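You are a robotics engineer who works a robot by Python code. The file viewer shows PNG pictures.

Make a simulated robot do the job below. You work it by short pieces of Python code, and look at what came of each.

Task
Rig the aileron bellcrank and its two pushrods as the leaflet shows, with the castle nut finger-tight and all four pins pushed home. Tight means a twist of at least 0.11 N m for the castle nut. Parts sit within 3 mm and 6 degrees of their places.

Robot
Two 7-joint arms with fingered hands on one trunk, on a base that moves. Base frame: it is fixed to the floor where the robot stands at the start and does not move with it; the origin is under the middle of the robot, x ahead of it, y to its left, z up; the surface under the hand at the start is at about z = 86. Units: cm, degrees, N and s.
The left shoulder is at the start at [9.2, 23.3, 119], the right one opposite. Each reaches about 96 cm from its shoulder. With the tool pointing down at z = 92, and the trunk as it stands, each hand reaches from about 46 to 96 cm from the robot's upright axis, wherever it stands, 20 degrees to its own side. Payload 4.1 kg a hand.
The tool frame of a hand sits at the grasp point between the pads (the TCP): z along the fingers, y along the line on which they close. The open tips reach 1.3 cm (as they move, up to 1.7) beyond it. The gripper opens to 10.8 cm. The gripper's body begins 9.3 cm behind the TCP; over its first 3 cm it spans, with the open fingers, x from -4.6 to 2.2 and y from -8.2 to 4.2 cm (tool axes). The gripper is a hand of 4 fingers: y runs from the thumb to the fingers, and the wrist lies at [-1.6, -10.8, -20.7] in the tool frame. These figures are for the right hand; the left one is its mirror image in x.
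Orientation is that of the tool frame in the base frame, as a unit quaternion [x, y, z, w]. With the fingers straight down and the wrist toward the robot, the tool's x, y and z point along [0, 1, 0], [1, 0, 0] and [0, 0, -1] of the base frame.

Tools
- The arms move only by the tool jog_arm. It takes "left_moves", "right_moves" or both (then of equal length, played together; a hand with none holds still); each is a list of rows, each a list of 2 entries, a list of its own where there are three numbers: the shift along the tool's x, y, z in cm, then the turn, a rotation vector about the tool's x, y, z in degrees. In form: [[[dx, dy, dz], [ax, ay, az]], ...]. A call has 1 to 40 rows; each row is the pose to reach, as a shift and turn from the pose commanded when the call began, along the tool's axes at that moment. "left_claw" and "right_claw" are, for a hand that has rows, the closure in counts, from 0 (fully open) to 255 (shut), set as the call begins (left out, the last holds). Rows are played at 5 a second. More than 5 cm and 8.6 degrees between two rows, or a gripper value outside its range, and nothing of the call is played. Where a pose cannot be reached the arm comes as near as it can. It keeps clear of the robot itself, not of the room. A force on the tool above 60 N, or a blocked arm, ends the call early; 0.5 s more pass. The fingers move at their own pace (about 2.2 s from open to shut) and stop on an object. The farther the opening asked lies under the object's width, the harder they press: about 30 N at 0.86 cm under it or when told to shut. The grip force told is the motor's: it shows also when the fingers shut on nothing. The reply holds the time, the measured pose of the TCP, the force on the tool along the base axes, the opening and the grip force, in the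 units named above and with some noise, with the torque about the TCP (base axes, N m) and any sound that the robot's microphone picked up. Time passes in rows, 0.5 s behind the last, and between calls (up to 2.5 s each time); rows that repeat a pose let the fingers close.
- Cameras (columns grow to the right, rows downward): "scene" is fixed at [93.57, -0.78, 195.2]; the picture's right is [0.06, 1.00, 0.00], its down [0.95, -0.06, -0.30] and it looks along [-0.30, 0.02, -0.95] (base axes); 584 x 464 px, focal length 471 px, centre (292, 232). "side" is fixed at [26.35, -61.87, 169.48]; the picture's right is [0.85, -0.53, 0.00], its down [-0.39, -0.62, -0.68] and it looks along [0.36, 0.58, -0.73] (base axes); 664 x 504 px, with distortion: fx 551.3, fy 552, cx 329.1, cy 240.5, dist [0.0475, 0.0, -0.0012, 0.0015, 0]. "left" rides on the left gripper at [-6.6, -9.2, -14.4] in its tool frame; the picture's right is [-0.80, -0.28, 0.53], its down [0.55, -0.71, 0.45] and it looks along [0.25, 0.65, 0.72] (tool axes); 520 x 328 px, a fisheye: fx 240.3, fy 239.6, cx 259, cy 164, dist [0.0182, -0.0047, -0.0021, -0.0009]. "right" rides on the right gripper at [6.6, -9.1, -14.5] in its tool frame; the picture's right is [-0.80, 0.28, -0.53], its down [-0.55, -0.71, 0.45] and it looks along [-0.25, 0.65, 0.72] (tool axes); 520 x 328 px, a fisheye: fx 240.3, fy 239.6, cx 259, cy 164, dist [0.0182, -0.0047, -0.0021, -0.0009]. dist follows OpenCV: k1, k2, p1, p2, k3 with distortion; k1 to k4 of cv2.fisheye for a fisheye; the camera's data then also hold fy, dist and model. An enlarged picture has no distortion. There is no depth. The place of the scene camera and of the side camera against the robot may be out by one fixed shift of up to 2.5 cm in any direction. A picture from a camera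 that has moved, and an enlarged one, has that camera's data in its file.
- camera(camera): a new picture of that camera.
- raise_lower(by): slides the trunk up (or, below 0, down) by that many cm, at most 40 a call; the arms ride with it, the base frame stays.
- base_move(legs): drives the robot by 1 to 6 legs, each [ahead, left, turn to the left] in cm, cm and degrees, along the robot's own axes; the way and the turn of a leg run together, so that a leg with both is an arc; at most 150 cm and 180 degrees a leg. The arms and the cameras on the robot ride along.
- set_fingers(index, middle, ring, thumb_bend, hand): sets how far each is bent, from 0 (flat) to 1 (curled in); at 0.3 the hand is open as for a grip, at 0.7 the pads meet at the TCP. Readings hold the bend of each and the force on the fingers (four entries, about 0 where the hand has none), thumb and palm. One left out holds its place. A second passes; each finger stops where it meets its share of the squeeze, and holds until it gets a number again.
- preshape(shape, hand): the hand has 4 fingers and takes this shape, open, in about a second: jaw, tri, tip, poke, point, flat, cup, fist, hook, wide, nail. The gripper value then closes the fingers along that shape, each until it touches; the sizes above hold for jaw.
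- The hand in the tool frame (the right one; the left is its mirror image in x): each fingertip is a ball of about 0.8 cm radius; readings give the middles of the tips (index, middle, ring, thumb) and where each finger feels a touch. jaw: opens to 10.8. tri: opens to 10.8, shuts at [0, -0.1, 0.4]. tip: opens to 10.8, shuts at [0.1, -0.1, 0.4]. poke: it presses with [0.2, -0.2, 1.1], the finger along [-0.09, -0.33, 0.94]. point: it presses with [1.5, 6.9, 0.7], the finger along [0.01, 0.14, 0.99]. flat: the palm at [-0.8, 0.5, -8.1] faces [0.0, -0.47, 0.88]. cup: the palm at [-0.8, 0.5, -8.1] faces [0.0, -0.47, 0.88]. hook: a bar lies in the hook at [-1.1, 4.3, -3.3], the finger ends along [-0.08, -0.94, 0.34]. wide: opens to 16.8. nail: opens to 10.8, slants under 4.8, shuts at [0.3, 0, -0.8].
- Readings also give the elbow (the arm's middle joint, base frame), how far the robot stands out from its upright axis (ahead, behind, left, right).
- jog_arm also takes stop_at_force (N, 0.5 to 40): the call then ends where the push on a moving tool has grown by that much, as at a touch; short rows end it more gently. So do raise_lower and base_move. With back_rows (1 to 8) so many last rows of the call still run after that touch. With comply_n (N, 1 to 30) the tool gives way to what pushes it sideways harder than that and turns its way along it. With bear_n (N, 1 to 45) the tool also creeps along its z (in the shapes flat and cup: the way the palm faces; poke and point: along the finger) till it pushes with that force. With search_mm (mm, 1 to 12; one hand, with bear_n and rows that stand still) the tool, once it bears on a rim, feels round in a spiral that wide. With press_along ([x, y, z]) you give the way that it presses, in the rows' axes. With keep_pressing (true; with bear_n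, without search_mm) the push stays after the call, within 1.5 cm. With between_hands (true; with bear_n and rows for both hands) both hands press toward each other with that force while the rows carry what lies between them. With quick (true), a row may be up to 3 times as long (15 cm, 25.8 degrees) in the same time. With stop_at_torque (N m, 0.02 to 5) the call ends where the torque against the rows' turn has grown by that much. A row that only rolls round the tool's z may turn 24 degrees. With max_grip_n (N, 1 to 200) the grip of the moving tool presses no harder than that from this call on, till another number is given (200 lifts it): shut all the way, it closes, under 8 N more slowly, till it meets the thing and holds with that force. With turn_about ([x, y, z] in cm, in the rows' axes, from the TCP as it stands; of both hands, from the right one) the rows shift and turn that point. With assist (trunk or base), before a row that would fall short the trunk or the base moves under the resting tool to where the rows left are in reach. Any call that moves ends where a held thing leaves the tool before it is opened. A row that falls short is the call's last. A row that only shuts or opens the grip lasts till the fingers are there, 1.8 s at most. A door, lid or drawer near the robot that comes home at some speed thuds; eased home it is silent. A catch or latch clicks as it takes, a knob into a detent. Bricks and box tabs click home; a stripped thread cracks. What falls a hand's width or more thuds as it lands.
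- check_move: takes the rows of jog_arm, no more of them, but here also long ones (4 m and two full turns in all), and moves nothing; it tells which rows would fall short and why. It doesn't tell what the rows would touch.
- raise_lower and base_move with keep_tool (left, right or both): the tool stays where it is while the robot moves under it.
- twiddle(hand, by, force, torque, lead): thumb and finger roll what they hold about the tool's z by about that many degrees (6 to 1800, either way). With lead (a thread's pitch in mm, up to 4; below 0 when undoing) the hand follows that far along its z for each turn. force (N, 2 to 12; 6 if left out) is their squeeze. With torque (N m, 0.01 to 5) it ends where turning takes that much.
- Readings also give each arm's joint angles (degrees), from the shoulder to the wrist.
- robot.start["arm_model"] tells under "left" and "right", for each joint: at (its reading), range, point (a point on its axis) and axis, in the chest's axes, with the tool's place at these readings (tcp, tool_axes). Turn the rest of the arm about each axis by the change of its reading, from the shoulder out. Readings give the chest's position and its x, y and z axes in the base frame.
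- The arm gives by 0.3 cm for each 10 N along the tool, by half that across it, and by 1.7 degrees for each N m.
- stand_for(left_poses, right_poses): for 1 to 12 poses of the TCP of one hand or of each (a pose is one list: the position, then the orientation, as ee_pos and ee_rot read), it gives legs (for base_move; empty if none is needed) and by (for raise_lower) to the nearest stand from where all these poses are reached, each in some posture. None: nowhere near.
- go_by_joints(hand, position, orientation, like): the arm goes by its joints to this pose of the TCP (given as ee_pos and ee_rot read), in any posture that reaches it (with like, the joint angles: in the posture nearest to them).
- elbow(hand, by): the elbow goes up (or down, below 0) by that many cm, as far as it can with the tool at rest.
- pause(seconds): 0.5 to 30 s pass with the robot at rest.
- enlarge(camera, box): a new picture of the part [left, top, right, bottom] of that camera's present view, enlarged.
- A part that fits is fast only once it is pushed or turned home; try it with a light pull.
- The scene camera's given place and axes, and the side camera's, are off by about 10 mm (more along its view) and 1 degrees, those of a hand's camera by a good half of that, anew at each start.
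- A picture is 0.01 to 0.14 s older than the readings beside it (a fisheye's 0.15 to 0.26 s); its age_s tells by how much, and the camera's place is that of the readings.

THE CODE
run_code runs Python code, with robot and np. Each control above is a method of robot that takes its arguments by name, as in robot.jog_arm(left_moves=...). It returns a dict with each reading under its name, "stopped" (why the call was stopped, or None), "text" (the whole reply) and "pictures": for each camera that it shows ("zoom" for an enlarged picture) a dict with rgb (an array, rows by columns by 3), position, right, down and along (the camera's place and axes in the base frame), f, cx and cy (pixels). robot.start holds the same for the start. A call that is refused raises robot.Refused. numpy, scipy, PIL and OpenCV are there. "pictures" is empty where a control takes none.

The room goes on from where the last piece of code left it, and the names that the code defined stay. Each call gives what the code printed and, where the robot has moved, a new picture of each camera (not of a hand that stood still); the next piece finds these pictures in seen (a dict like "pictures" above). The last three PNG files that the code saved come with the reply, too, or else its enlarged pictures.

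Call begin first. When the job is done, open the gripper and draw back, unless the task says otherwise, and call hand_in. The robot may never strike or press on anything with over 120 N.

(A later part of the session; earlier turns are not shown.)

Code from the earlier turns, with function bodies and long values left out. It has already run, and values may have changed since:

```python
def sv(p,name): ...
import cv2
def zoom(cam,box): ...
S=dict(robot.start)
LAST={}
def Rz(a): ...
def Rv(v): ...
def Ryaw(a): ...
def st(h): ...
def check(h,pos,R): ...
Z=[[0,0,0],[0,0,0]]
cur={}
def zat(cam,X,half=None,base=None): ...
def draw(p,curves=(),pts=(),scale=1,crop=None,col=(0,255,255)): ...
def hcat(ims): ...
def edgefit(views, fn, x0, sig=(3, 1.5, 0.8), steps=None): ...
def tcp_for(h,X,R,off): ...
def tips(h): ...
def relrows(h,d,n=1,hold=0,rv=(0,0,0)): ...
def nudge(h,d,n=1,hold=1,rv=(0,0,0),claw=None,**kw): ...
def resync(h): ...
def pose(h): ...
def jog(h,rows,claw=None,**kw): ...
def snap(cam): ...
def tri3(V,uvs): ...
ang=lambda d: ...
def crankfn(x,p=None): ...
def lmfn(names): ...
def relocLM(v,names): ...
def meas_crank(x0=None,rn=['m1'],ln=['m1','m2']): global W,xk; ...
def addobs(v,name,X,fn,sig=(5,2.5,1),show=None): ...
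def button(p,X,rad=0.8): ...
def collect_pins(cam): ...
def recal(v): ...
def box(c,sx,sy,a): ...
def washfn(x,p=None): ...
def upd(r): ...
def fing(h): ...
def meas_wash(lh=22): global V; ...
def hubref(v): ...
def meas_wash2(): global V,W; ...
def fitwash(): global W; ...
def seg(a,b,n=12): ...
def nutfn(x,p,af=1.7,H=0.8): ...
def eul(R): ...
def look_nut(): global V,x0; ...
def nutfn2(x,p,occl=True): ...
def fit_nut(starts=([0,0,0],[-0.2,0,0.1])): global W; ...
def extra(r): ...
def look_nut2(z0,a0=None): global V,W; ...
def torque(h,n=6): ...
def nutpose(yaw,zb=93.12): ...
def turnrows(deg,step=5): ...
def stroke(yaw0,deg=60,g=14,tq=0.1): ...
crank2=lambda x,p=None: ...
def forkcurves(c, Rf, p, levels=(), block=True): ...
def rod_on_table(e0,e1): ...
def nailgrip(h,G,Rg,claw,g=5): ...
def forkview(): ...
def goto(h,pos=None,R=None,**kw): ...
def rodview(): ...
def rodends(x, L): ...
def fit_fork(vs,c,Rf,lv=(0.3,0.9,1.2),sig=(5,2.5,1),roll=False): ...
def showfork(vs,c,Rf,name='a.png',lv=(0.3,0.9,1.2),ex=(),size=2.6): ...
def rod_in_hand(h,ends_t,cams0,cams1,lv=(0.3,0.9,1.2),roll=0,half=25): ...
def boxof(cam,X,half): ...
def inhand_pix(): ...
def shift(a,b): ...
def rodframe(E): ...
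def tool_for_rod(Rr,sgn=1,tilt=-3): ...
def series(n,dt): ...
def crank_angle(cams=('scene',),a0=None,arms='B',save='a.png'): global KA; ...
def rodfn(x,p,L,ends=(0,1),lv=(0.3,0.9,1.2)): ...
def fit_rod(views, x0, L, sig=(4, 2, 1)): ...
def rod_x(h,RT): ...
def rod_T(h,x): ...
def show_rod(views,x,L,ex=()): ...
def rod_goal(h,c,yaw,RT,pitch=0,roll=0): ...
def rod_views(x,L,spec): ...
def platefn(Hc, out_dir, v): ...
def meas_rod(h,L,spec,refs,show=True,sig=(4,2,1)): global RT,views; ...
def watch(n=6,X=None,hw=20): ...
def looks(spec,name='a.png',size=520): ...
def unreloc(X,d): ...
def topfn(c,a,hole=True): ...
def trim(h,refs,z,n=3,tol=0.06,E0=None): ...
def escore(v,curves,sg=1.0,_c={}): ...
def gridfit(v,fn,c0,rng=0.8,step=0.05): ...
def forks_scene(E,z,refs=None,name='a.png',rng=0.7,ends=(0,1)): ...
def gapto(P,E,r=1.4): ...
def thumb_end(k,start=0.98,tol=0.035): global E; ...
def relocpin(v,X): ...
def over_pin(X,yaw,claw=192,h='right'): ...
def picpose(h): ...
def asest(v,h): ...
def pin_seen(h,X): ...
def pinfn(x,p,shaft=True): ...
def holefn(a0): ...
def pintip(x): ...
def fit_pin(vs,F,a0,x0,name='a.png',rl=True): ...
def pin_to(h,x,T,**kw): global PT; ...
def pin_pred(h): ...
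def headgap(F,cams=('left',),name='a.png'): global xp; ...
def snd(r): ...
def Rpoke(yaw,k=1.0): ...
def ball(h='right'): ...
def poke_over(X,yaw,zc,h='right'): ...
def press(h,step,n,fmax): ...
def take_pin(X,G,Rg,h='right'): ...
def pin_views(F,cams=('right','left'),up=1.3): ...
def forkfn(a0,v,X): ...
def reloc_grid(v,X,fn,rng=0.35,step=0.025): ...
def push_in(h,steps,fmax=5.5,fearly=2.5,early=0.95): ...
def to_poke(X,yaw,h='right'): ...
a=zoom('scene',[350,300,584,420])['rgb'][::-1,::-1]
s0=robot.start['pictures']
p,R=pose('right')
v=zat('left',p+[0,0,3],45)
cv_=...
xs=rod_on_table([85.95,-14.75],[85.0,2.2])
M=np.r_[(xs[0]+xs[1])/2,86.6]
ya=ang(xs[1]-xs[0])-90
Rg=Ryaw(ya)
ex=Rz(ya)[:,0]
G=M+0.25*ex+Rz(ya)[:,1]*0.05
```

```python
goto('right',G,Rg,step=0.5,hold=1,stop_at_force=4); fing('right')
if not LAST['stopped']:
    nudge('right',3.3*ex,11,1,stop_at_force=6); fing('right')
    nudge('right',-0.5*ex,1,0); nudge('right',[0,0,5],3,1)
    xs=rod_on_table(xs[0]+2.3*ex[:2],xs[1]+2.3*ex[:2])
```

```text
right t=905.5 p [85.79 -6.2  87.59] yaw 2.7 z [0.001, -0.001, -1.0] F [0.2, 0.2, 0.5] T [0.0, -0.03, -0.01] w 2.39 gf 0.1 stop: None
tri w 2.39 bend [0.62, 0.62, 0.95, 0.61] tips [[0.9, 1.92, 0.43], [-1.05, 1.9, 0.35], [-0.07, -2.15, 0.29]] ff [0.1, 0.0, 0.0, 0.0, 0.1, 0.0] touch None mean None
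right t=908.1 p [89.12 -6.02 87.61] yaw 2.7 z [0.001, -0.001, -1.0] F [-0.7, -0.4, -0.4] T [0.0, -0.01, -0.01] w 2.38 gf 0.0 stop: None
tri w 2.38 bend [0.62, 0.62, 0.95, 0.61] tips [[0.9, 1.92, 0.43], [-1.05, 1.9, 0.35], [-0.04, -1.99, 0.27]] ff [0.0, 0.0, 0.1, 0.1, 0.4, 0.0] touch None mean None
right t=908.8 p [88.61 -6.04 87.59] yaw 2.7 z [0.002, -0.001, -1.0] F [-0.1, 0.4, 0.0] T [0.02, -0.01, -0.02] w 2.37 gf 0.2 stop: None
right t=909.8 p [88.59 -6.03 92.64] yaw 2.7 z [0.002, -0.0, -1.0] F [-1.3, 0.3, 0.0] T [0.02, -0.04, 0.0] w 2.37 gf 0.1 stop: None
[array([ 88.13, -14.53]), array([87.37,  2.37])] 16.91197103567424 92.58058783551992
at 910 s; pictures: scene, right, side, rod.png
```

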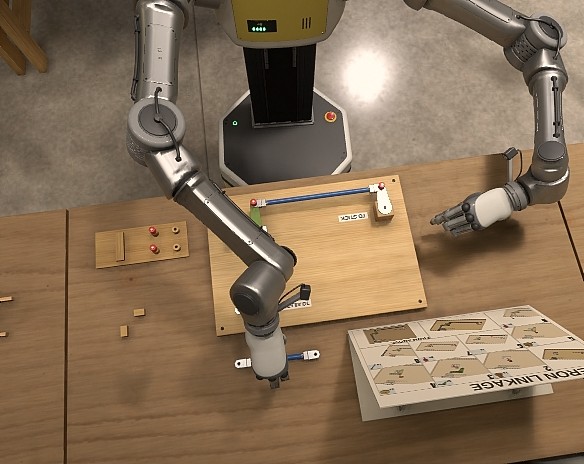

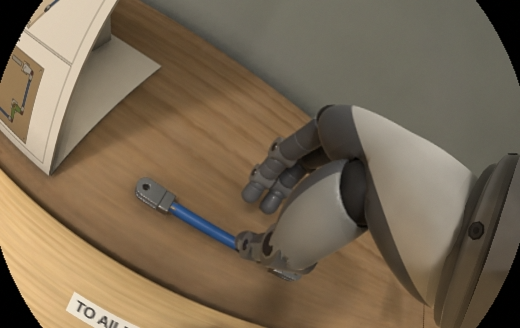

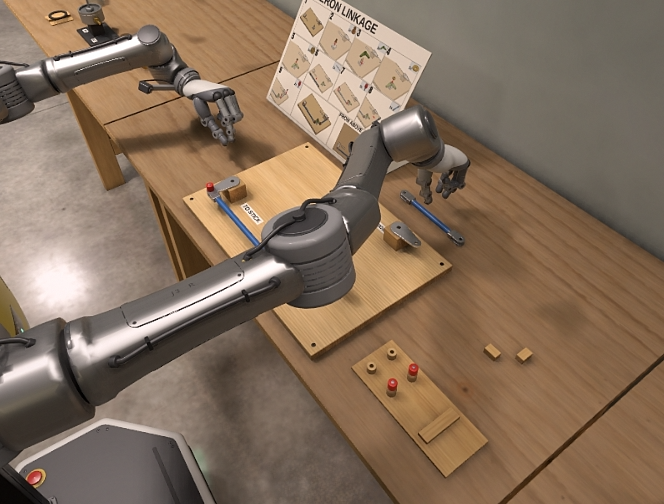

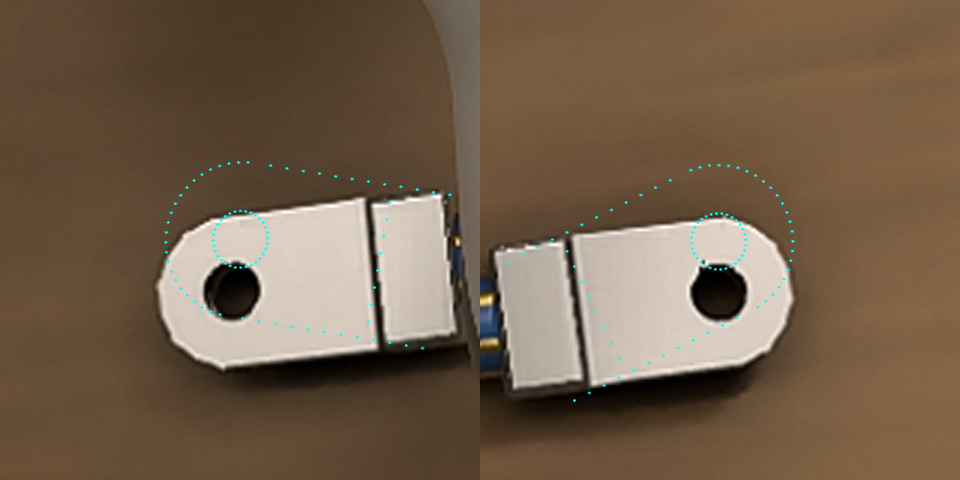

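```python
ES=forks_scene([np.r_[88.75,-14.6,87.22],np.r_[88.0,2.37,87.22]],87.22,rng=0.3,name='b.png'); print(ES)
M=(ES[0]+ES[1])/2; M[2]=86.6; ya=ang(ES[1]-ES[0])-90; Rg=Ryaw(ya)@Rv([-1.5,0,0])
upd(robot.preshape(shape='nail',hand='right'))
G=M-0.25*Rg[:,0]; G[2]=86.35
goto('right',G+[0,0,5],Rg,claw=200,hold=6,max_grip_n=10); fing('right')
snap('right'); goto('right',G+[0,0,1.6],Rg,step=1.2,hold=2); fing('right')
snap('right'); v=asest(zat('right',M+Rg[:,0]*4,60),'right')
sv(draw(v,[seg(ES[0]-[0,0,0.62],ES[1]-[0,0,0.62],60)]+topfn(ES[1],ya+90),scale=2),'a.png')
```

```text
len 16.998 dir 92.56
[array([ 88.73, -14.66,  87.22]), array([87.97,  2.32, 87.22])]
right t=912.6 p [88.34 -6.41 91.36] yaw 2.6 z [0.026, 0.002, -1.0] F [0.1, -0.5, 0.0] T [0.0, -0.07, -0.01] w 2.65 gf 0.0 stop: None
nail w 2.65 bend [0.7, 0.93, 0.95, 0.31] tips [[0.16, 2.01, -0.86], [-1.03, -0.4, -5.05], [0.0, -2.2, -0.9]] ff [0.1, 0.0, 0.0, 0.0, 0.0, 0.1] touch None mean [-0.24, -0.12, -0.1]
right t=913.8 p [88.36 -6.42 87.97] yaw 2.5 z [0.026, 0.001, -1.0] F [0.0, 0.1, -0.7] T [0.0, 0.03, 0.04] w 2.32 gf 0.1 stop: None
nail w 2.32 bend [0.7, 0.93, 0.95, 0.29] tips [[0.12, 1.85, -0.67], [-1.03, -0.4, -5.05], [-0.02, -2.06, -0.93]] ff [0.0, 0.0, 0.1, 0.0, 0.1, 0.0] touch None mean [0.03, -0.49, -0.26]
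at 914 s; pictures: scene, right, side, b.png, a.png
```

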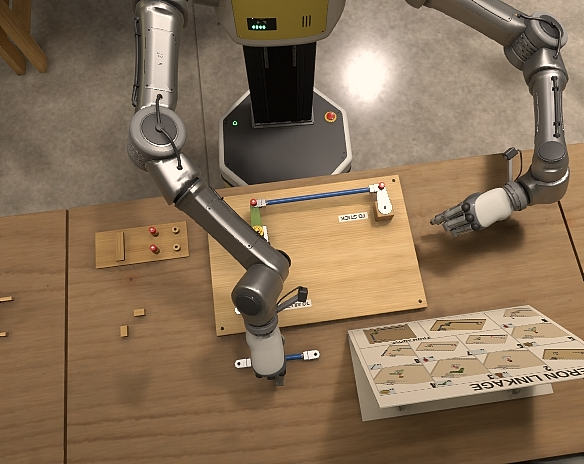

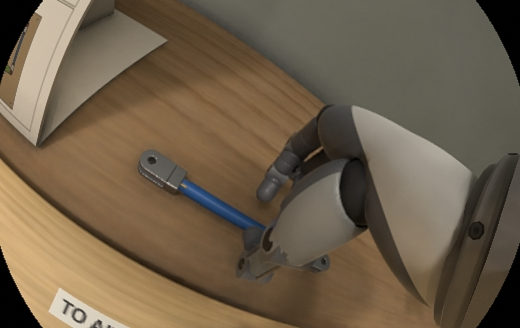

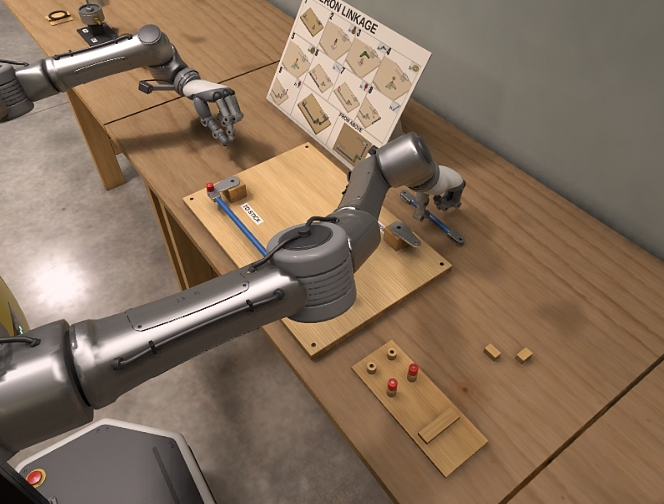

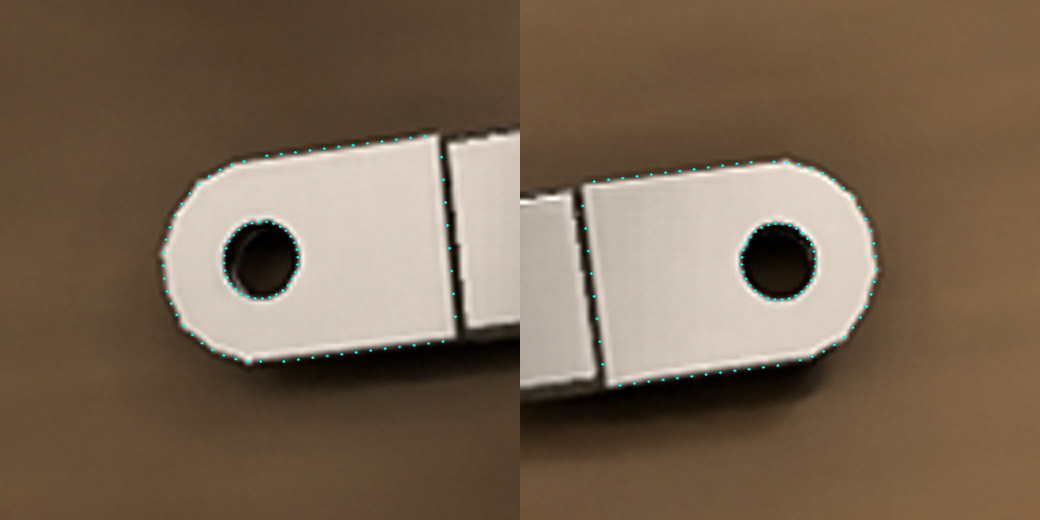

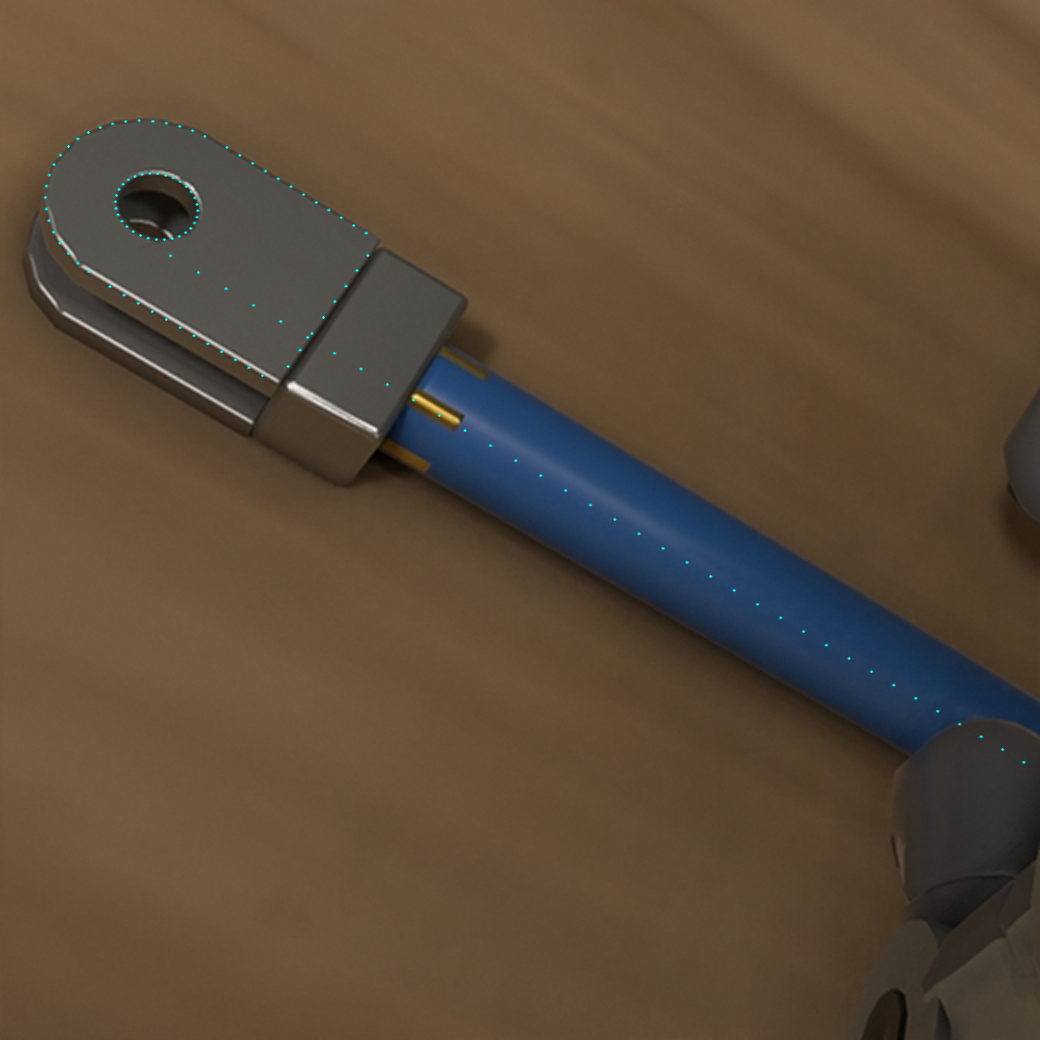

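```python
goto('right',G,Rg,step=0.4,hold=1,stop_at_force=4)
jog('right',[Z]*8,bear_n=7); st('right'); fing('right')
jog('right',[Z]*8,255,bear_n=7,max_grip_n=10); st('right'); fing('right')
nudge('right',[0,0,1.8],3,1); fing('right')
p,R=pose('right'); snap('right'); snap('side')
looks([('right',p+R[:,0]*2,70),('side',p,(45,45))],'a.png',700);
```

```text
right t=915.0 p [88.37 -6.43 86.35] yaw 2.6 z [0.025, 0.0, -1.0] F [0.1, 0.1, 0.2] T [-0.01, -0.04, 0.02] w 2.32 gf 0.1 stop: None
right t=916.9 p [88.41 -6.44 86.11] yaw 2.8 z [0.027, 0.002, -1.0] F [-1.7, -0.5, 7.5] T [0.05, 0.05, 0.03] w 2.34 gf 0.1 stop: None
nail w 2.34 bend [0.7, 0.93, 0.95, 0.29] tips [[0.22, 1.89, -0.82], [-1.03, -0.4, -5.05], [-0.02, -2.06, -0.93]] ff [2.5, 0.1, 0.1, 0.0, 4.9, 0.0] touch [[0.54, 1.62, 0.13], None, None, [0.56, -1.67, -0.05]] mean [-0.69, -0.47, 5.23]
right t=919.0 p [88.49 -6.44 85.89] yaw 2.7 z [0.03, 0.002, -1.0] F [1.2, -1.1, 6.4] T [0.09, -0.04, -0.02] w 1.04 gf 10.5 stop: None
nail w 1.04 bend [0.73, 1.0, 1.0, 0.3] tips [[0.33, 1.26, -0.83], [-0.95, -0.47, -6.22], [0.21, -1.06, -1.02]] ff [12.7, 0.0, 0.1, 0.0, 7.9, 0.0] touch [[0.36, 0.68, -0.45], None, None, [0.15, -0.5, -0.78]] mean [0.79, -0.41, 6.47]
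right t=920.3 p [88.45 -6.47 87.51] yaw 2.8 z [0.028, 0.001, -1.0] F [0.7, -0.3, -1.1] T [0.01, -0.01, 0.01] w 0.84 gf 9.7 stop: None
nail w 0.84 bend [0.73, 1.0, 1.0, 0.3] tips [[0.29, 1.22, -0.86], [-0.88, -0.32, -6.25], [0.2, -1.0, -0.94]] ff [7.0, 0.1, 0.0, 0.0, 6.7, 0.0] touch [[0.29, 0.63, -0.65], None, None, [0.23, -0.39, -0.75]] mean None
at 920 s; pictures: scene, right, side, a.png
```

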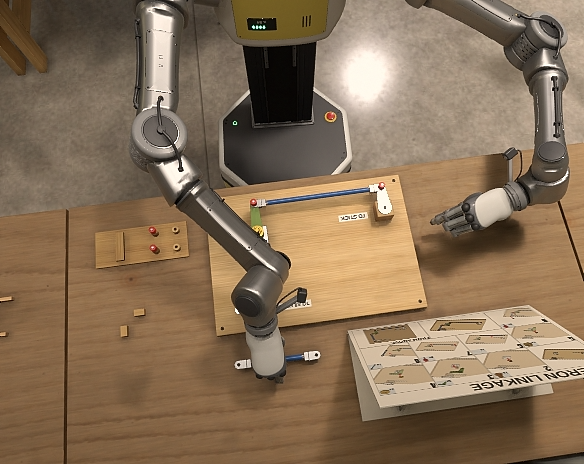

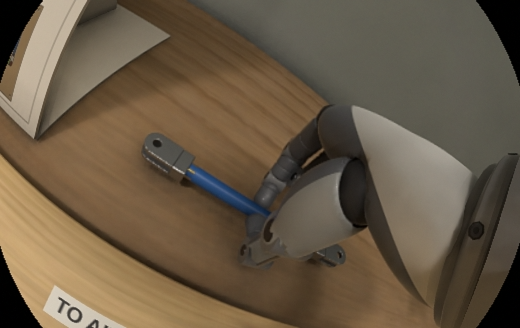

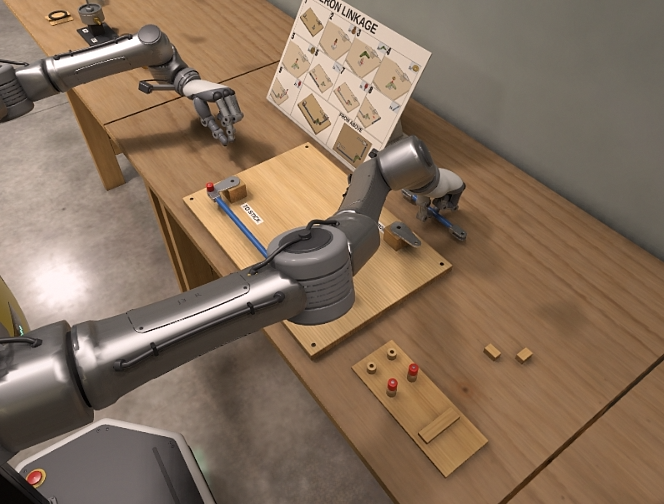

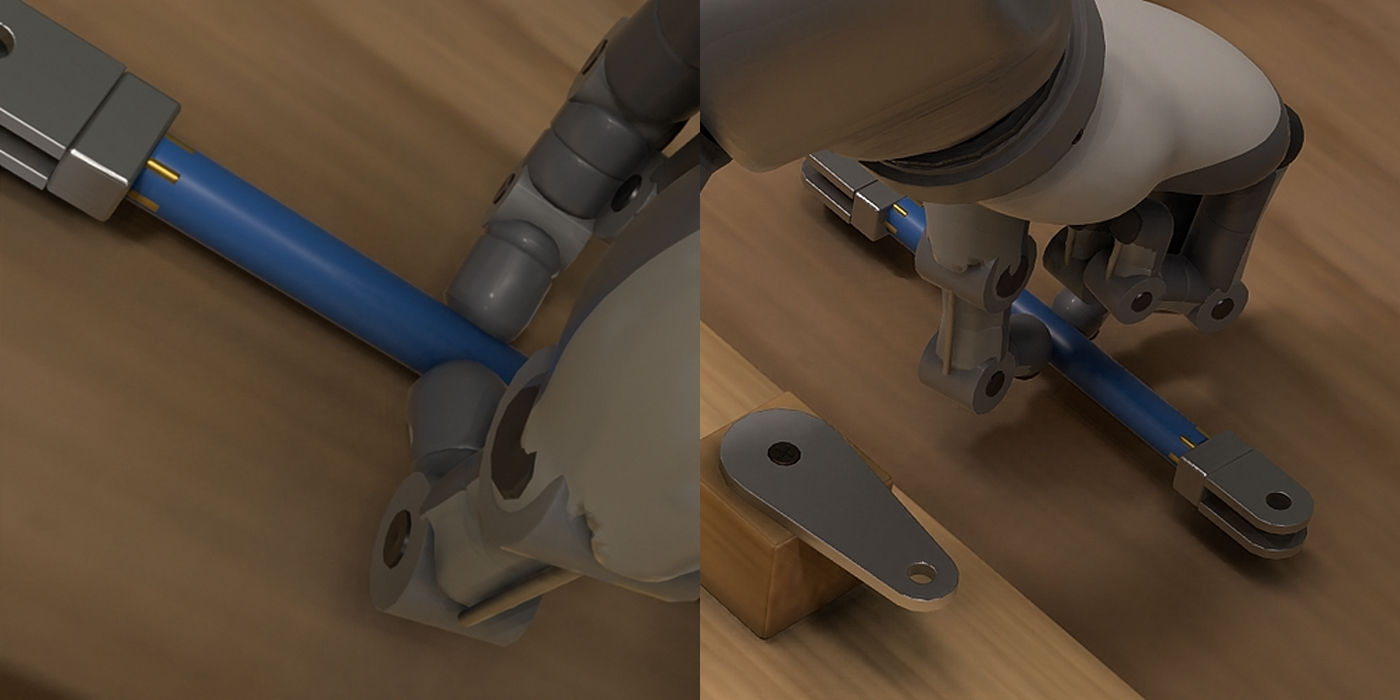

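```python
p,R=pose('right')
goto('right',[88.4,-12,88.7],R,step=2,hold=0,quiet=True)
goto('right',[87.5,-31,88.7],R,step=3,hold=0,quiet=True)
goto('right',[79.3,-32.1,88.5],R,step=2.5,hold=1); fing('right')
p,R=pose('right')
looks([('scene',[79.7,-39,87.5],(25,25)),('side',[79.7,-37,87.5],(45,45)),('scene',[79,-24,87.5],(25,25))],'a.png');
```

```text
right t=924.7 p [ 79.26 -32.04  88.49] yaw 2.8 z [0.025, 0.001, -1.0] F [0.5, -0.3, -0.3] T [-0.03, 0.0, 0.0] w 0.83 gf 9.9 stop: None
nail w 0.83 bend [0.73, 1.0, 1.0, 0.3] tips [[0.31, 1.11, -0.83], [-0.88, -0.32, -6.25], [0.2, -1.08, -0.87]] ff [7.3, 0.0, 0.1, 0.1, 7.4, 0.1] touch [[0.35, 0.56, -0.68], None, None, [0.26, -0.45, -0.77]] mean None
at 925 s; pictures: scene, right, side, a.png
```

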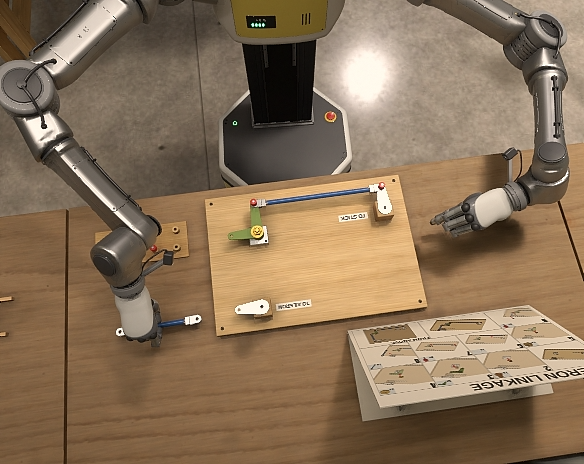

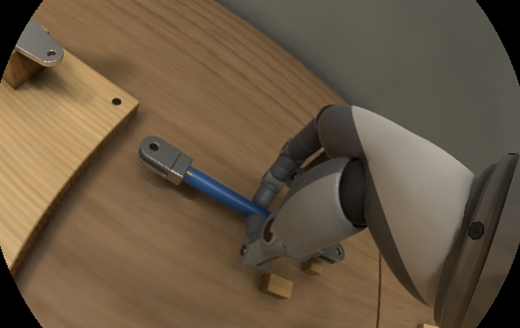

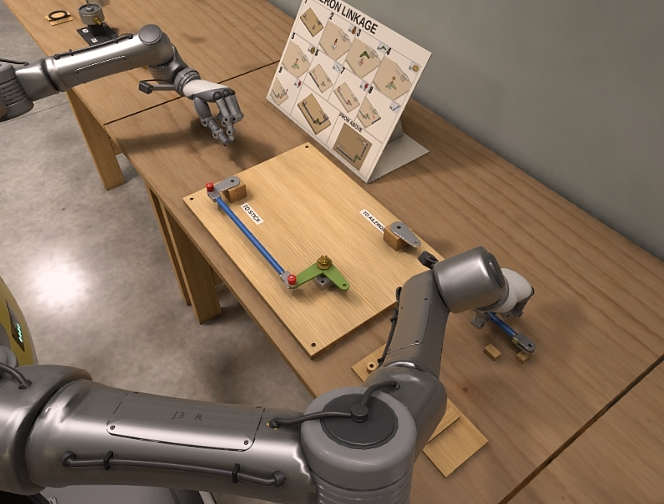

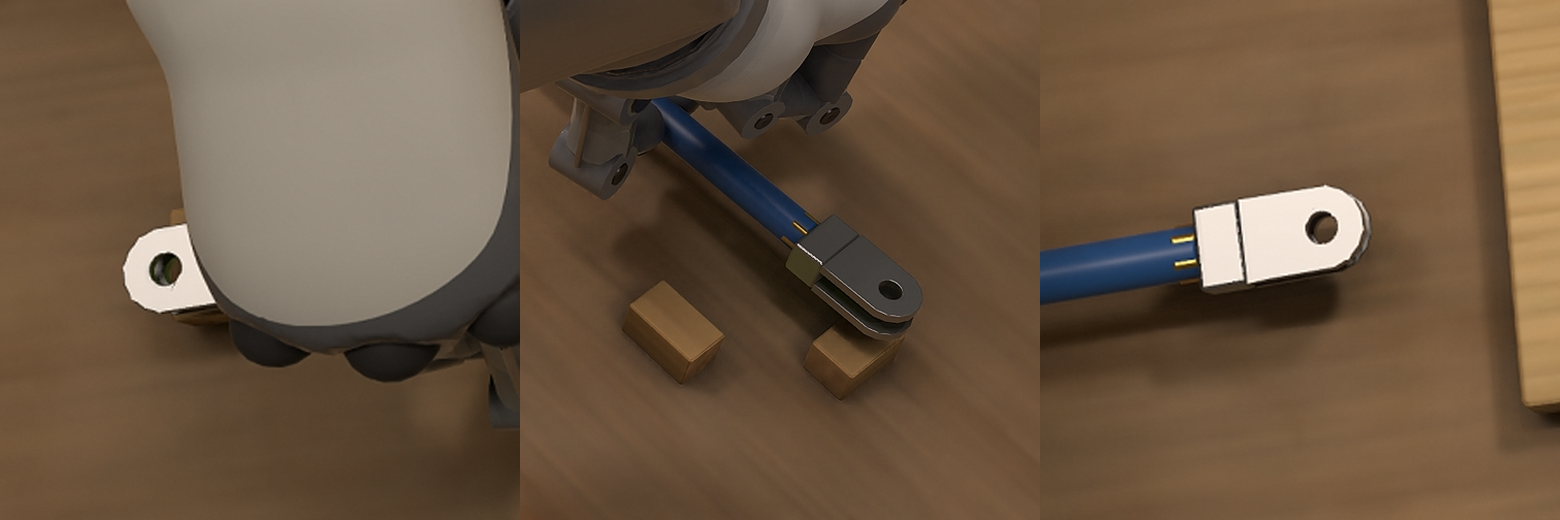

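```python
p,R=pose('right')
goto('right',[p[0]-0.2,p[1],87.2],Rv([-5.2,0,0])@R,step=0.5,astep=2,hold=1,quiet=True)
for i in range(5):
    r=jog('right',relrows('right',[0,0,-0.15],1,2,(0,0,0))); print(pose('right')[0],S['right_mean force'],S['right_finger forces'])
    if S['right_mean force'][2]>0.4: break
p,R=pose('right')
looks([('side',[79.7,-38,87.5],(35,35)),('right',[79,-24,87],30)],'a.png',700);
```

```text
[ 79.05 -32.07  87.05] [0.06, -0.01, -0.54] [7.3, 0.1, 0.1, 0.0, 7.4, 0.0]
[ 79.07 -32.1   86.88] [-0.03, -0.38, 0.35] [8.3, 0.0, 0.0, 0.0, 8.0, 0.0]
[ 79.09 -32.12  86.73] [-0.18, -0.91, 2.82] [8.8, 0.1, 0.0, 0.0, 9.0, 0.0]
at 928 s; pictures: scene, right, side, a.png
```

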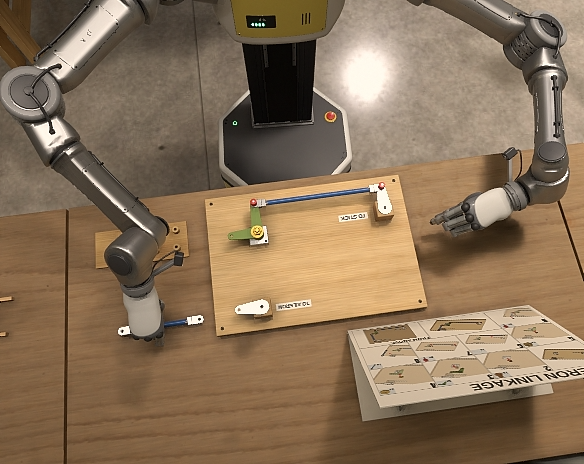

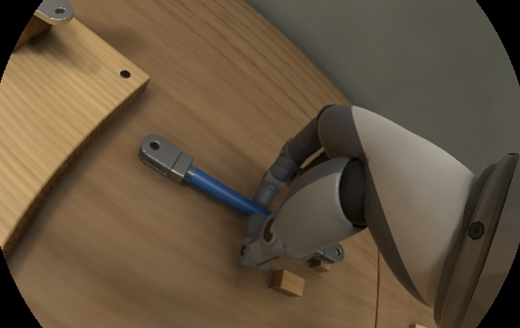

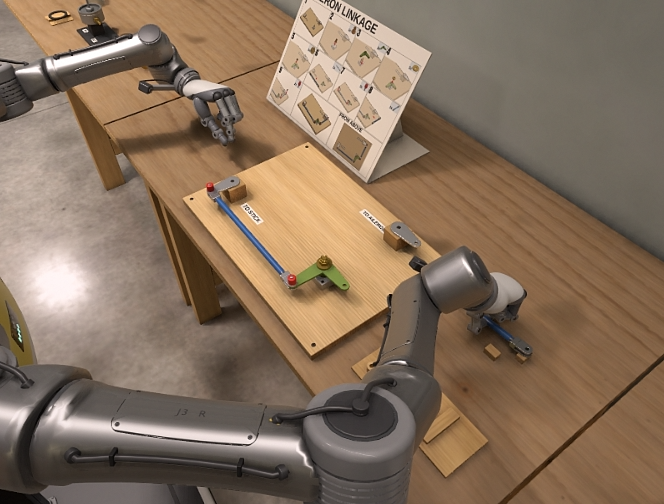

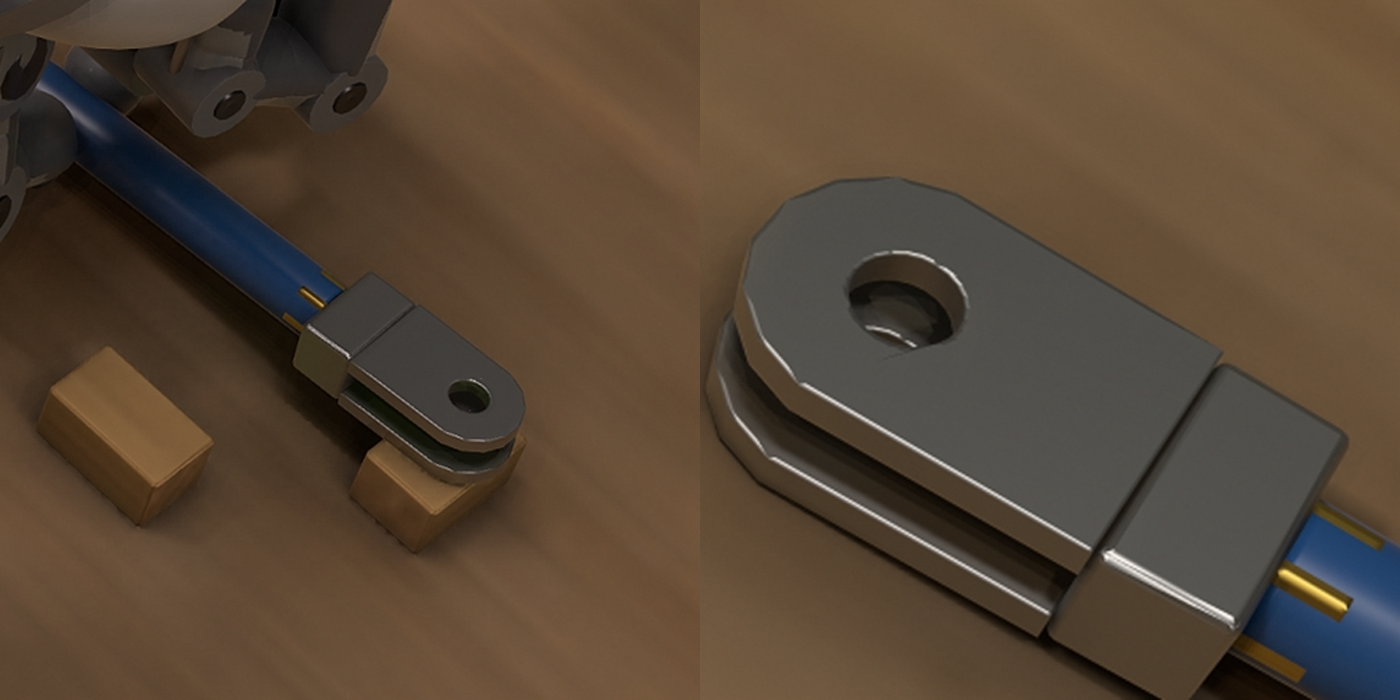

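```python
nudge('right',[0,0,0.1],1,0); jog('right',[Z]*5,190); nudge('right',[0,0,6],4,0)
upd(robot.preshape(shape='tri',hand='right'))
goto('right',[78,-29.5,95],Ryaw(3),step=2,hold=4,claw=185); fing('right')
x0=np.r_[79.15,-31.85,87.4,92.7,-5.2,0]
for cc in('scene','side','right'): snap(cc)
en=rodends(x0,17)
views=[(zat('scene',en[0][0]),0),(zat('side',en[0][0]),0),(zat('scene',en[1][0]),1),(asest(zat('right',en[1][0]-[0,0.8,0.4],35),'right'),1)]
x=fit_rod(views,x0,17,sig=(6,4,2,1)); print(x); en=rodends(x,17)
sv(hcat([showfork([v],en[e][0],en[e][1],None)[0] for v,e in views[:2]]),'a.png'); sv(hcat([showfork([v],en[e][0],en[e][1],None)[0] for v,e in views[2:]]),'b.png')
```

```text
right t=928.7 p [ 79.05 -32.09  86.84] yaw 2.8 z [0.03, -0.091, -0.995] F [0.1, -1.4, 3.7] T [0.01, -0.01, 0.02] w 0.89 gf 9.8 stop: None
right t=932.2 p [ 79.06 -32.03  92.81] yaw 2.8 z [0.03, -0.091, -0.995] F [-0.2, 0.1, 0.5] T [0.01, 0.01, 0.0] w 2.9 gf 0.0 stop: None
right t=934.8 p [ 78.02 -29.47  94.97] yaw 2.9 z [-0.001, -0.001, -1.0] F [-0.2, 0.0, -0.5] T [0.02, 0.01, -0.04] w 3.41 gf 2.4 stop: None
tri w 3.41 bend [0.59, 0.59, 0.95, 0.56] tips [[0.99, 2.28, 0.42], [-0.99, 2.3, 0.43], [-0.15, -2.63, 0.35]] ff [0.0, 0.0, 0.0, 0.0, 0.1, 0.0] touch None mean [-0.19, 0.05, 0.1]
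[ 79.   -31.64  87.32  95.26  -5.56   7.77]
at 935 s; pictures: scene, right, side, a.png, b.png
```

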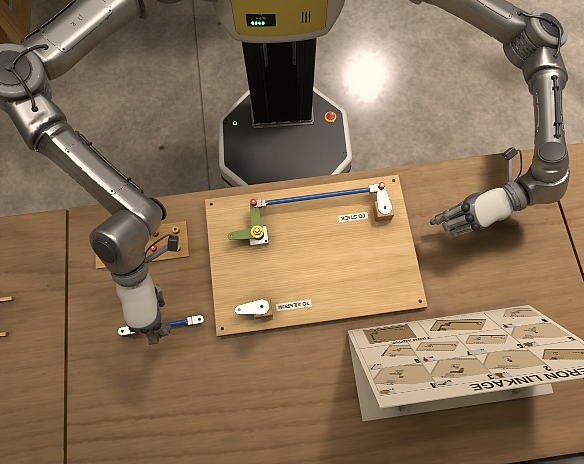

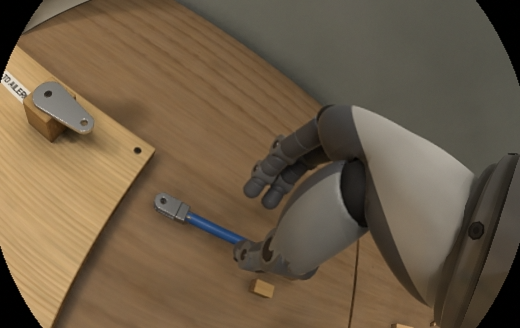

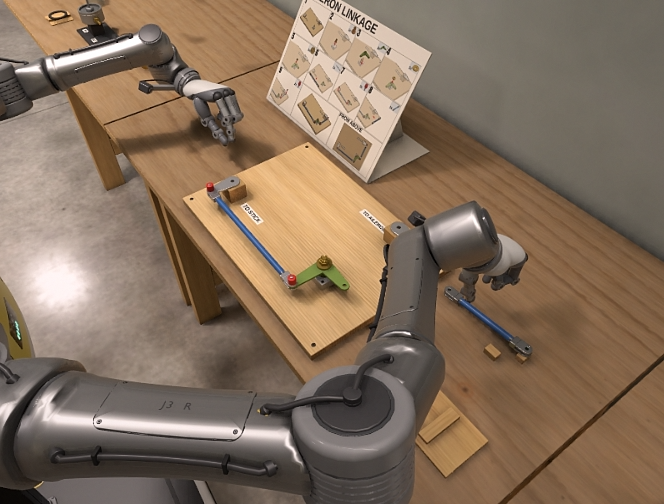

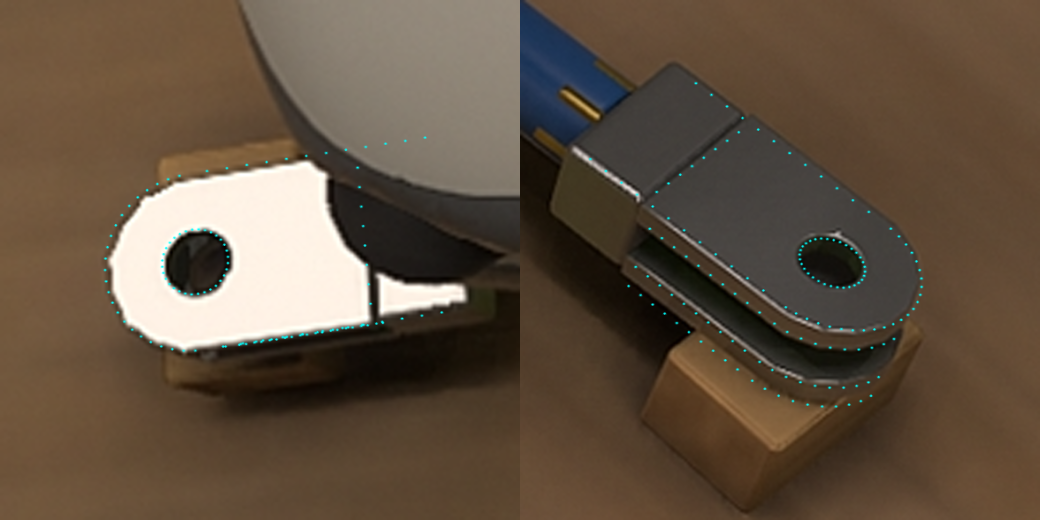

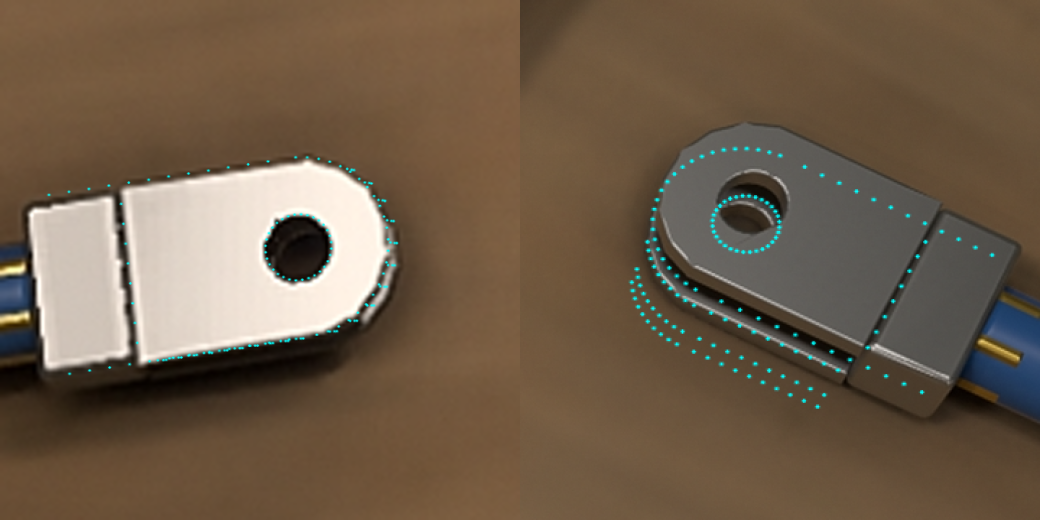

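```python
vs=[dict(v,end=e) for v,e in views]
full=lambda y:np.r_[y[0],y[1],87.41,y[2],-4.85,0]
y=edgefit(vs[:3],lambda y,p:rodfn(full(y),p,17,(p['end'],)),[x[0]+0.07,x[1],95.2],sig=(3,2,1),steps=[.02,.02,.1]); x=full(y); print(x); en=rodends(x,17)
sv(hcat([showfork([v],en[e][0],en[e][1],None)[0] for v,e in views[:2]]),'a.png'); sv(hcat([showfork([v],en[e][0],en[e][1],None)[0] for v,e in views[2:]]),'b.png')
v,d=reloc_grid(views[3][0],en[1][0],lambda c:forkcurves(c,en[1][1],views[3][0],(0.3,0.9,1.2))); print(d)
```

```text
[ 79.09 -31.59  87.41  95.15  -4.85   0.  ]
[-0.03 -0.12]
at 935 s; pictures: a.png, b.png
```

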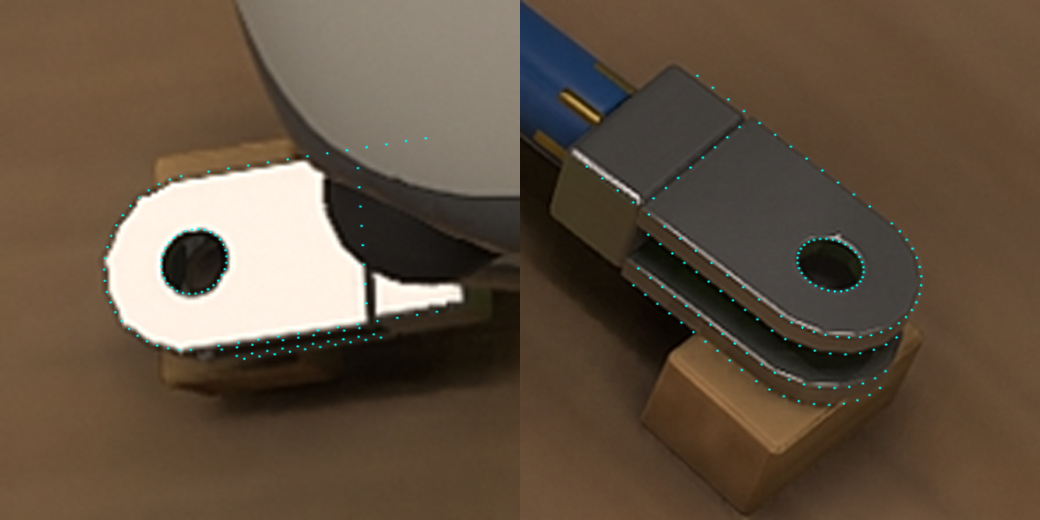

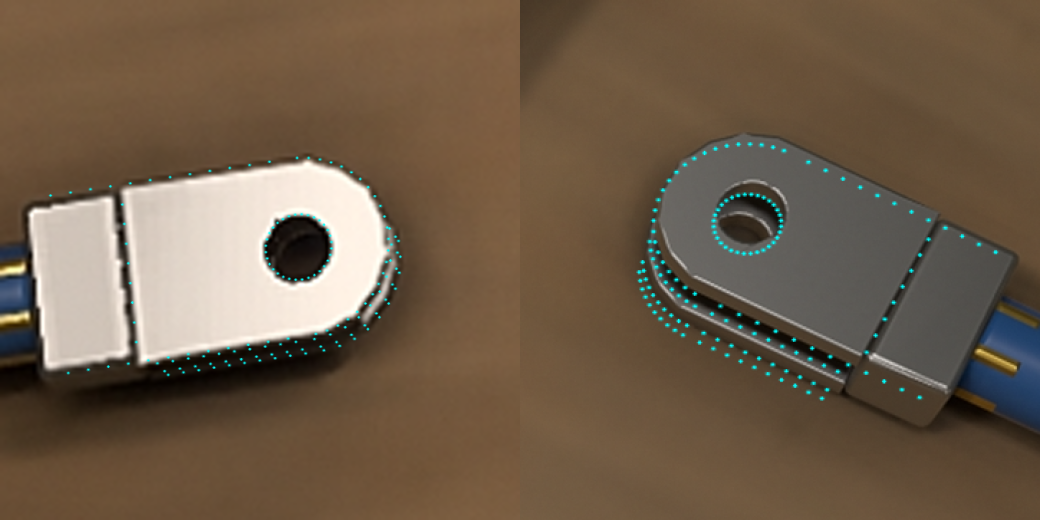

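```python
Rr=Rz(x[3])@Rv([0,-x[4],0]); Rt=tool_for_rod(Rr); C=x[:3].copy(); G=tcp_for('right',C,Rt,[0.0,-0.12,0.28]); print(G)
goto('right',G+[0,0,3],Rt,step=1.5,hold=1,claw=190,quiet=True); snap('right')
goto('right',G,Rt,step=0.6,hold=2,stop_at_force=4); snap('right'); fing('right'); print(tips('right'))
v=asest(zat('right',en[1][0]-[0,0.8,0.4],35),'right'); _,d=reloc_grid(v,en[1][0],lambda c:forkcurves(c,en[1][1],v,(0.3,0.9,1.2))); print(d)
looks([('side',C,(30,30)),('right',C+[0,1.5,0],40)],'a.png',700);
```

```text
[ 79.2  -31.56  87.69]
right t=937.9 p [ 79.19 -31.56  87.7 ] yaw 5.4 z [0.059, -0.08, -0.995] F [-0.6, -1.0, -0.2] T [0.0, -0.01, -0.01] w 2.87 gf 0.0 stop: None
tri w 2.87 bend [0.6, 0.6, 0.95, 0.59] tips [[0.99, 2.28, 0.42], [-1.02, 2.16, 0.45], [-0.07, -2.16, 0.26]] ff [0.0, 0.0, 0.1, 0.1, 0.0, 0.1] touch None mean [0.07, 0.01, 0.05]
[[ 81.4  -30.42  87.27]
 [ 81.47 -32.42  87.41]
 [ 78.34 -33.84  93.77]
 [ 77.07 -31.88  87.3 ]]
[-0.05 -0.17]
at 938 s; pictures: scene, right, side, a.png
```

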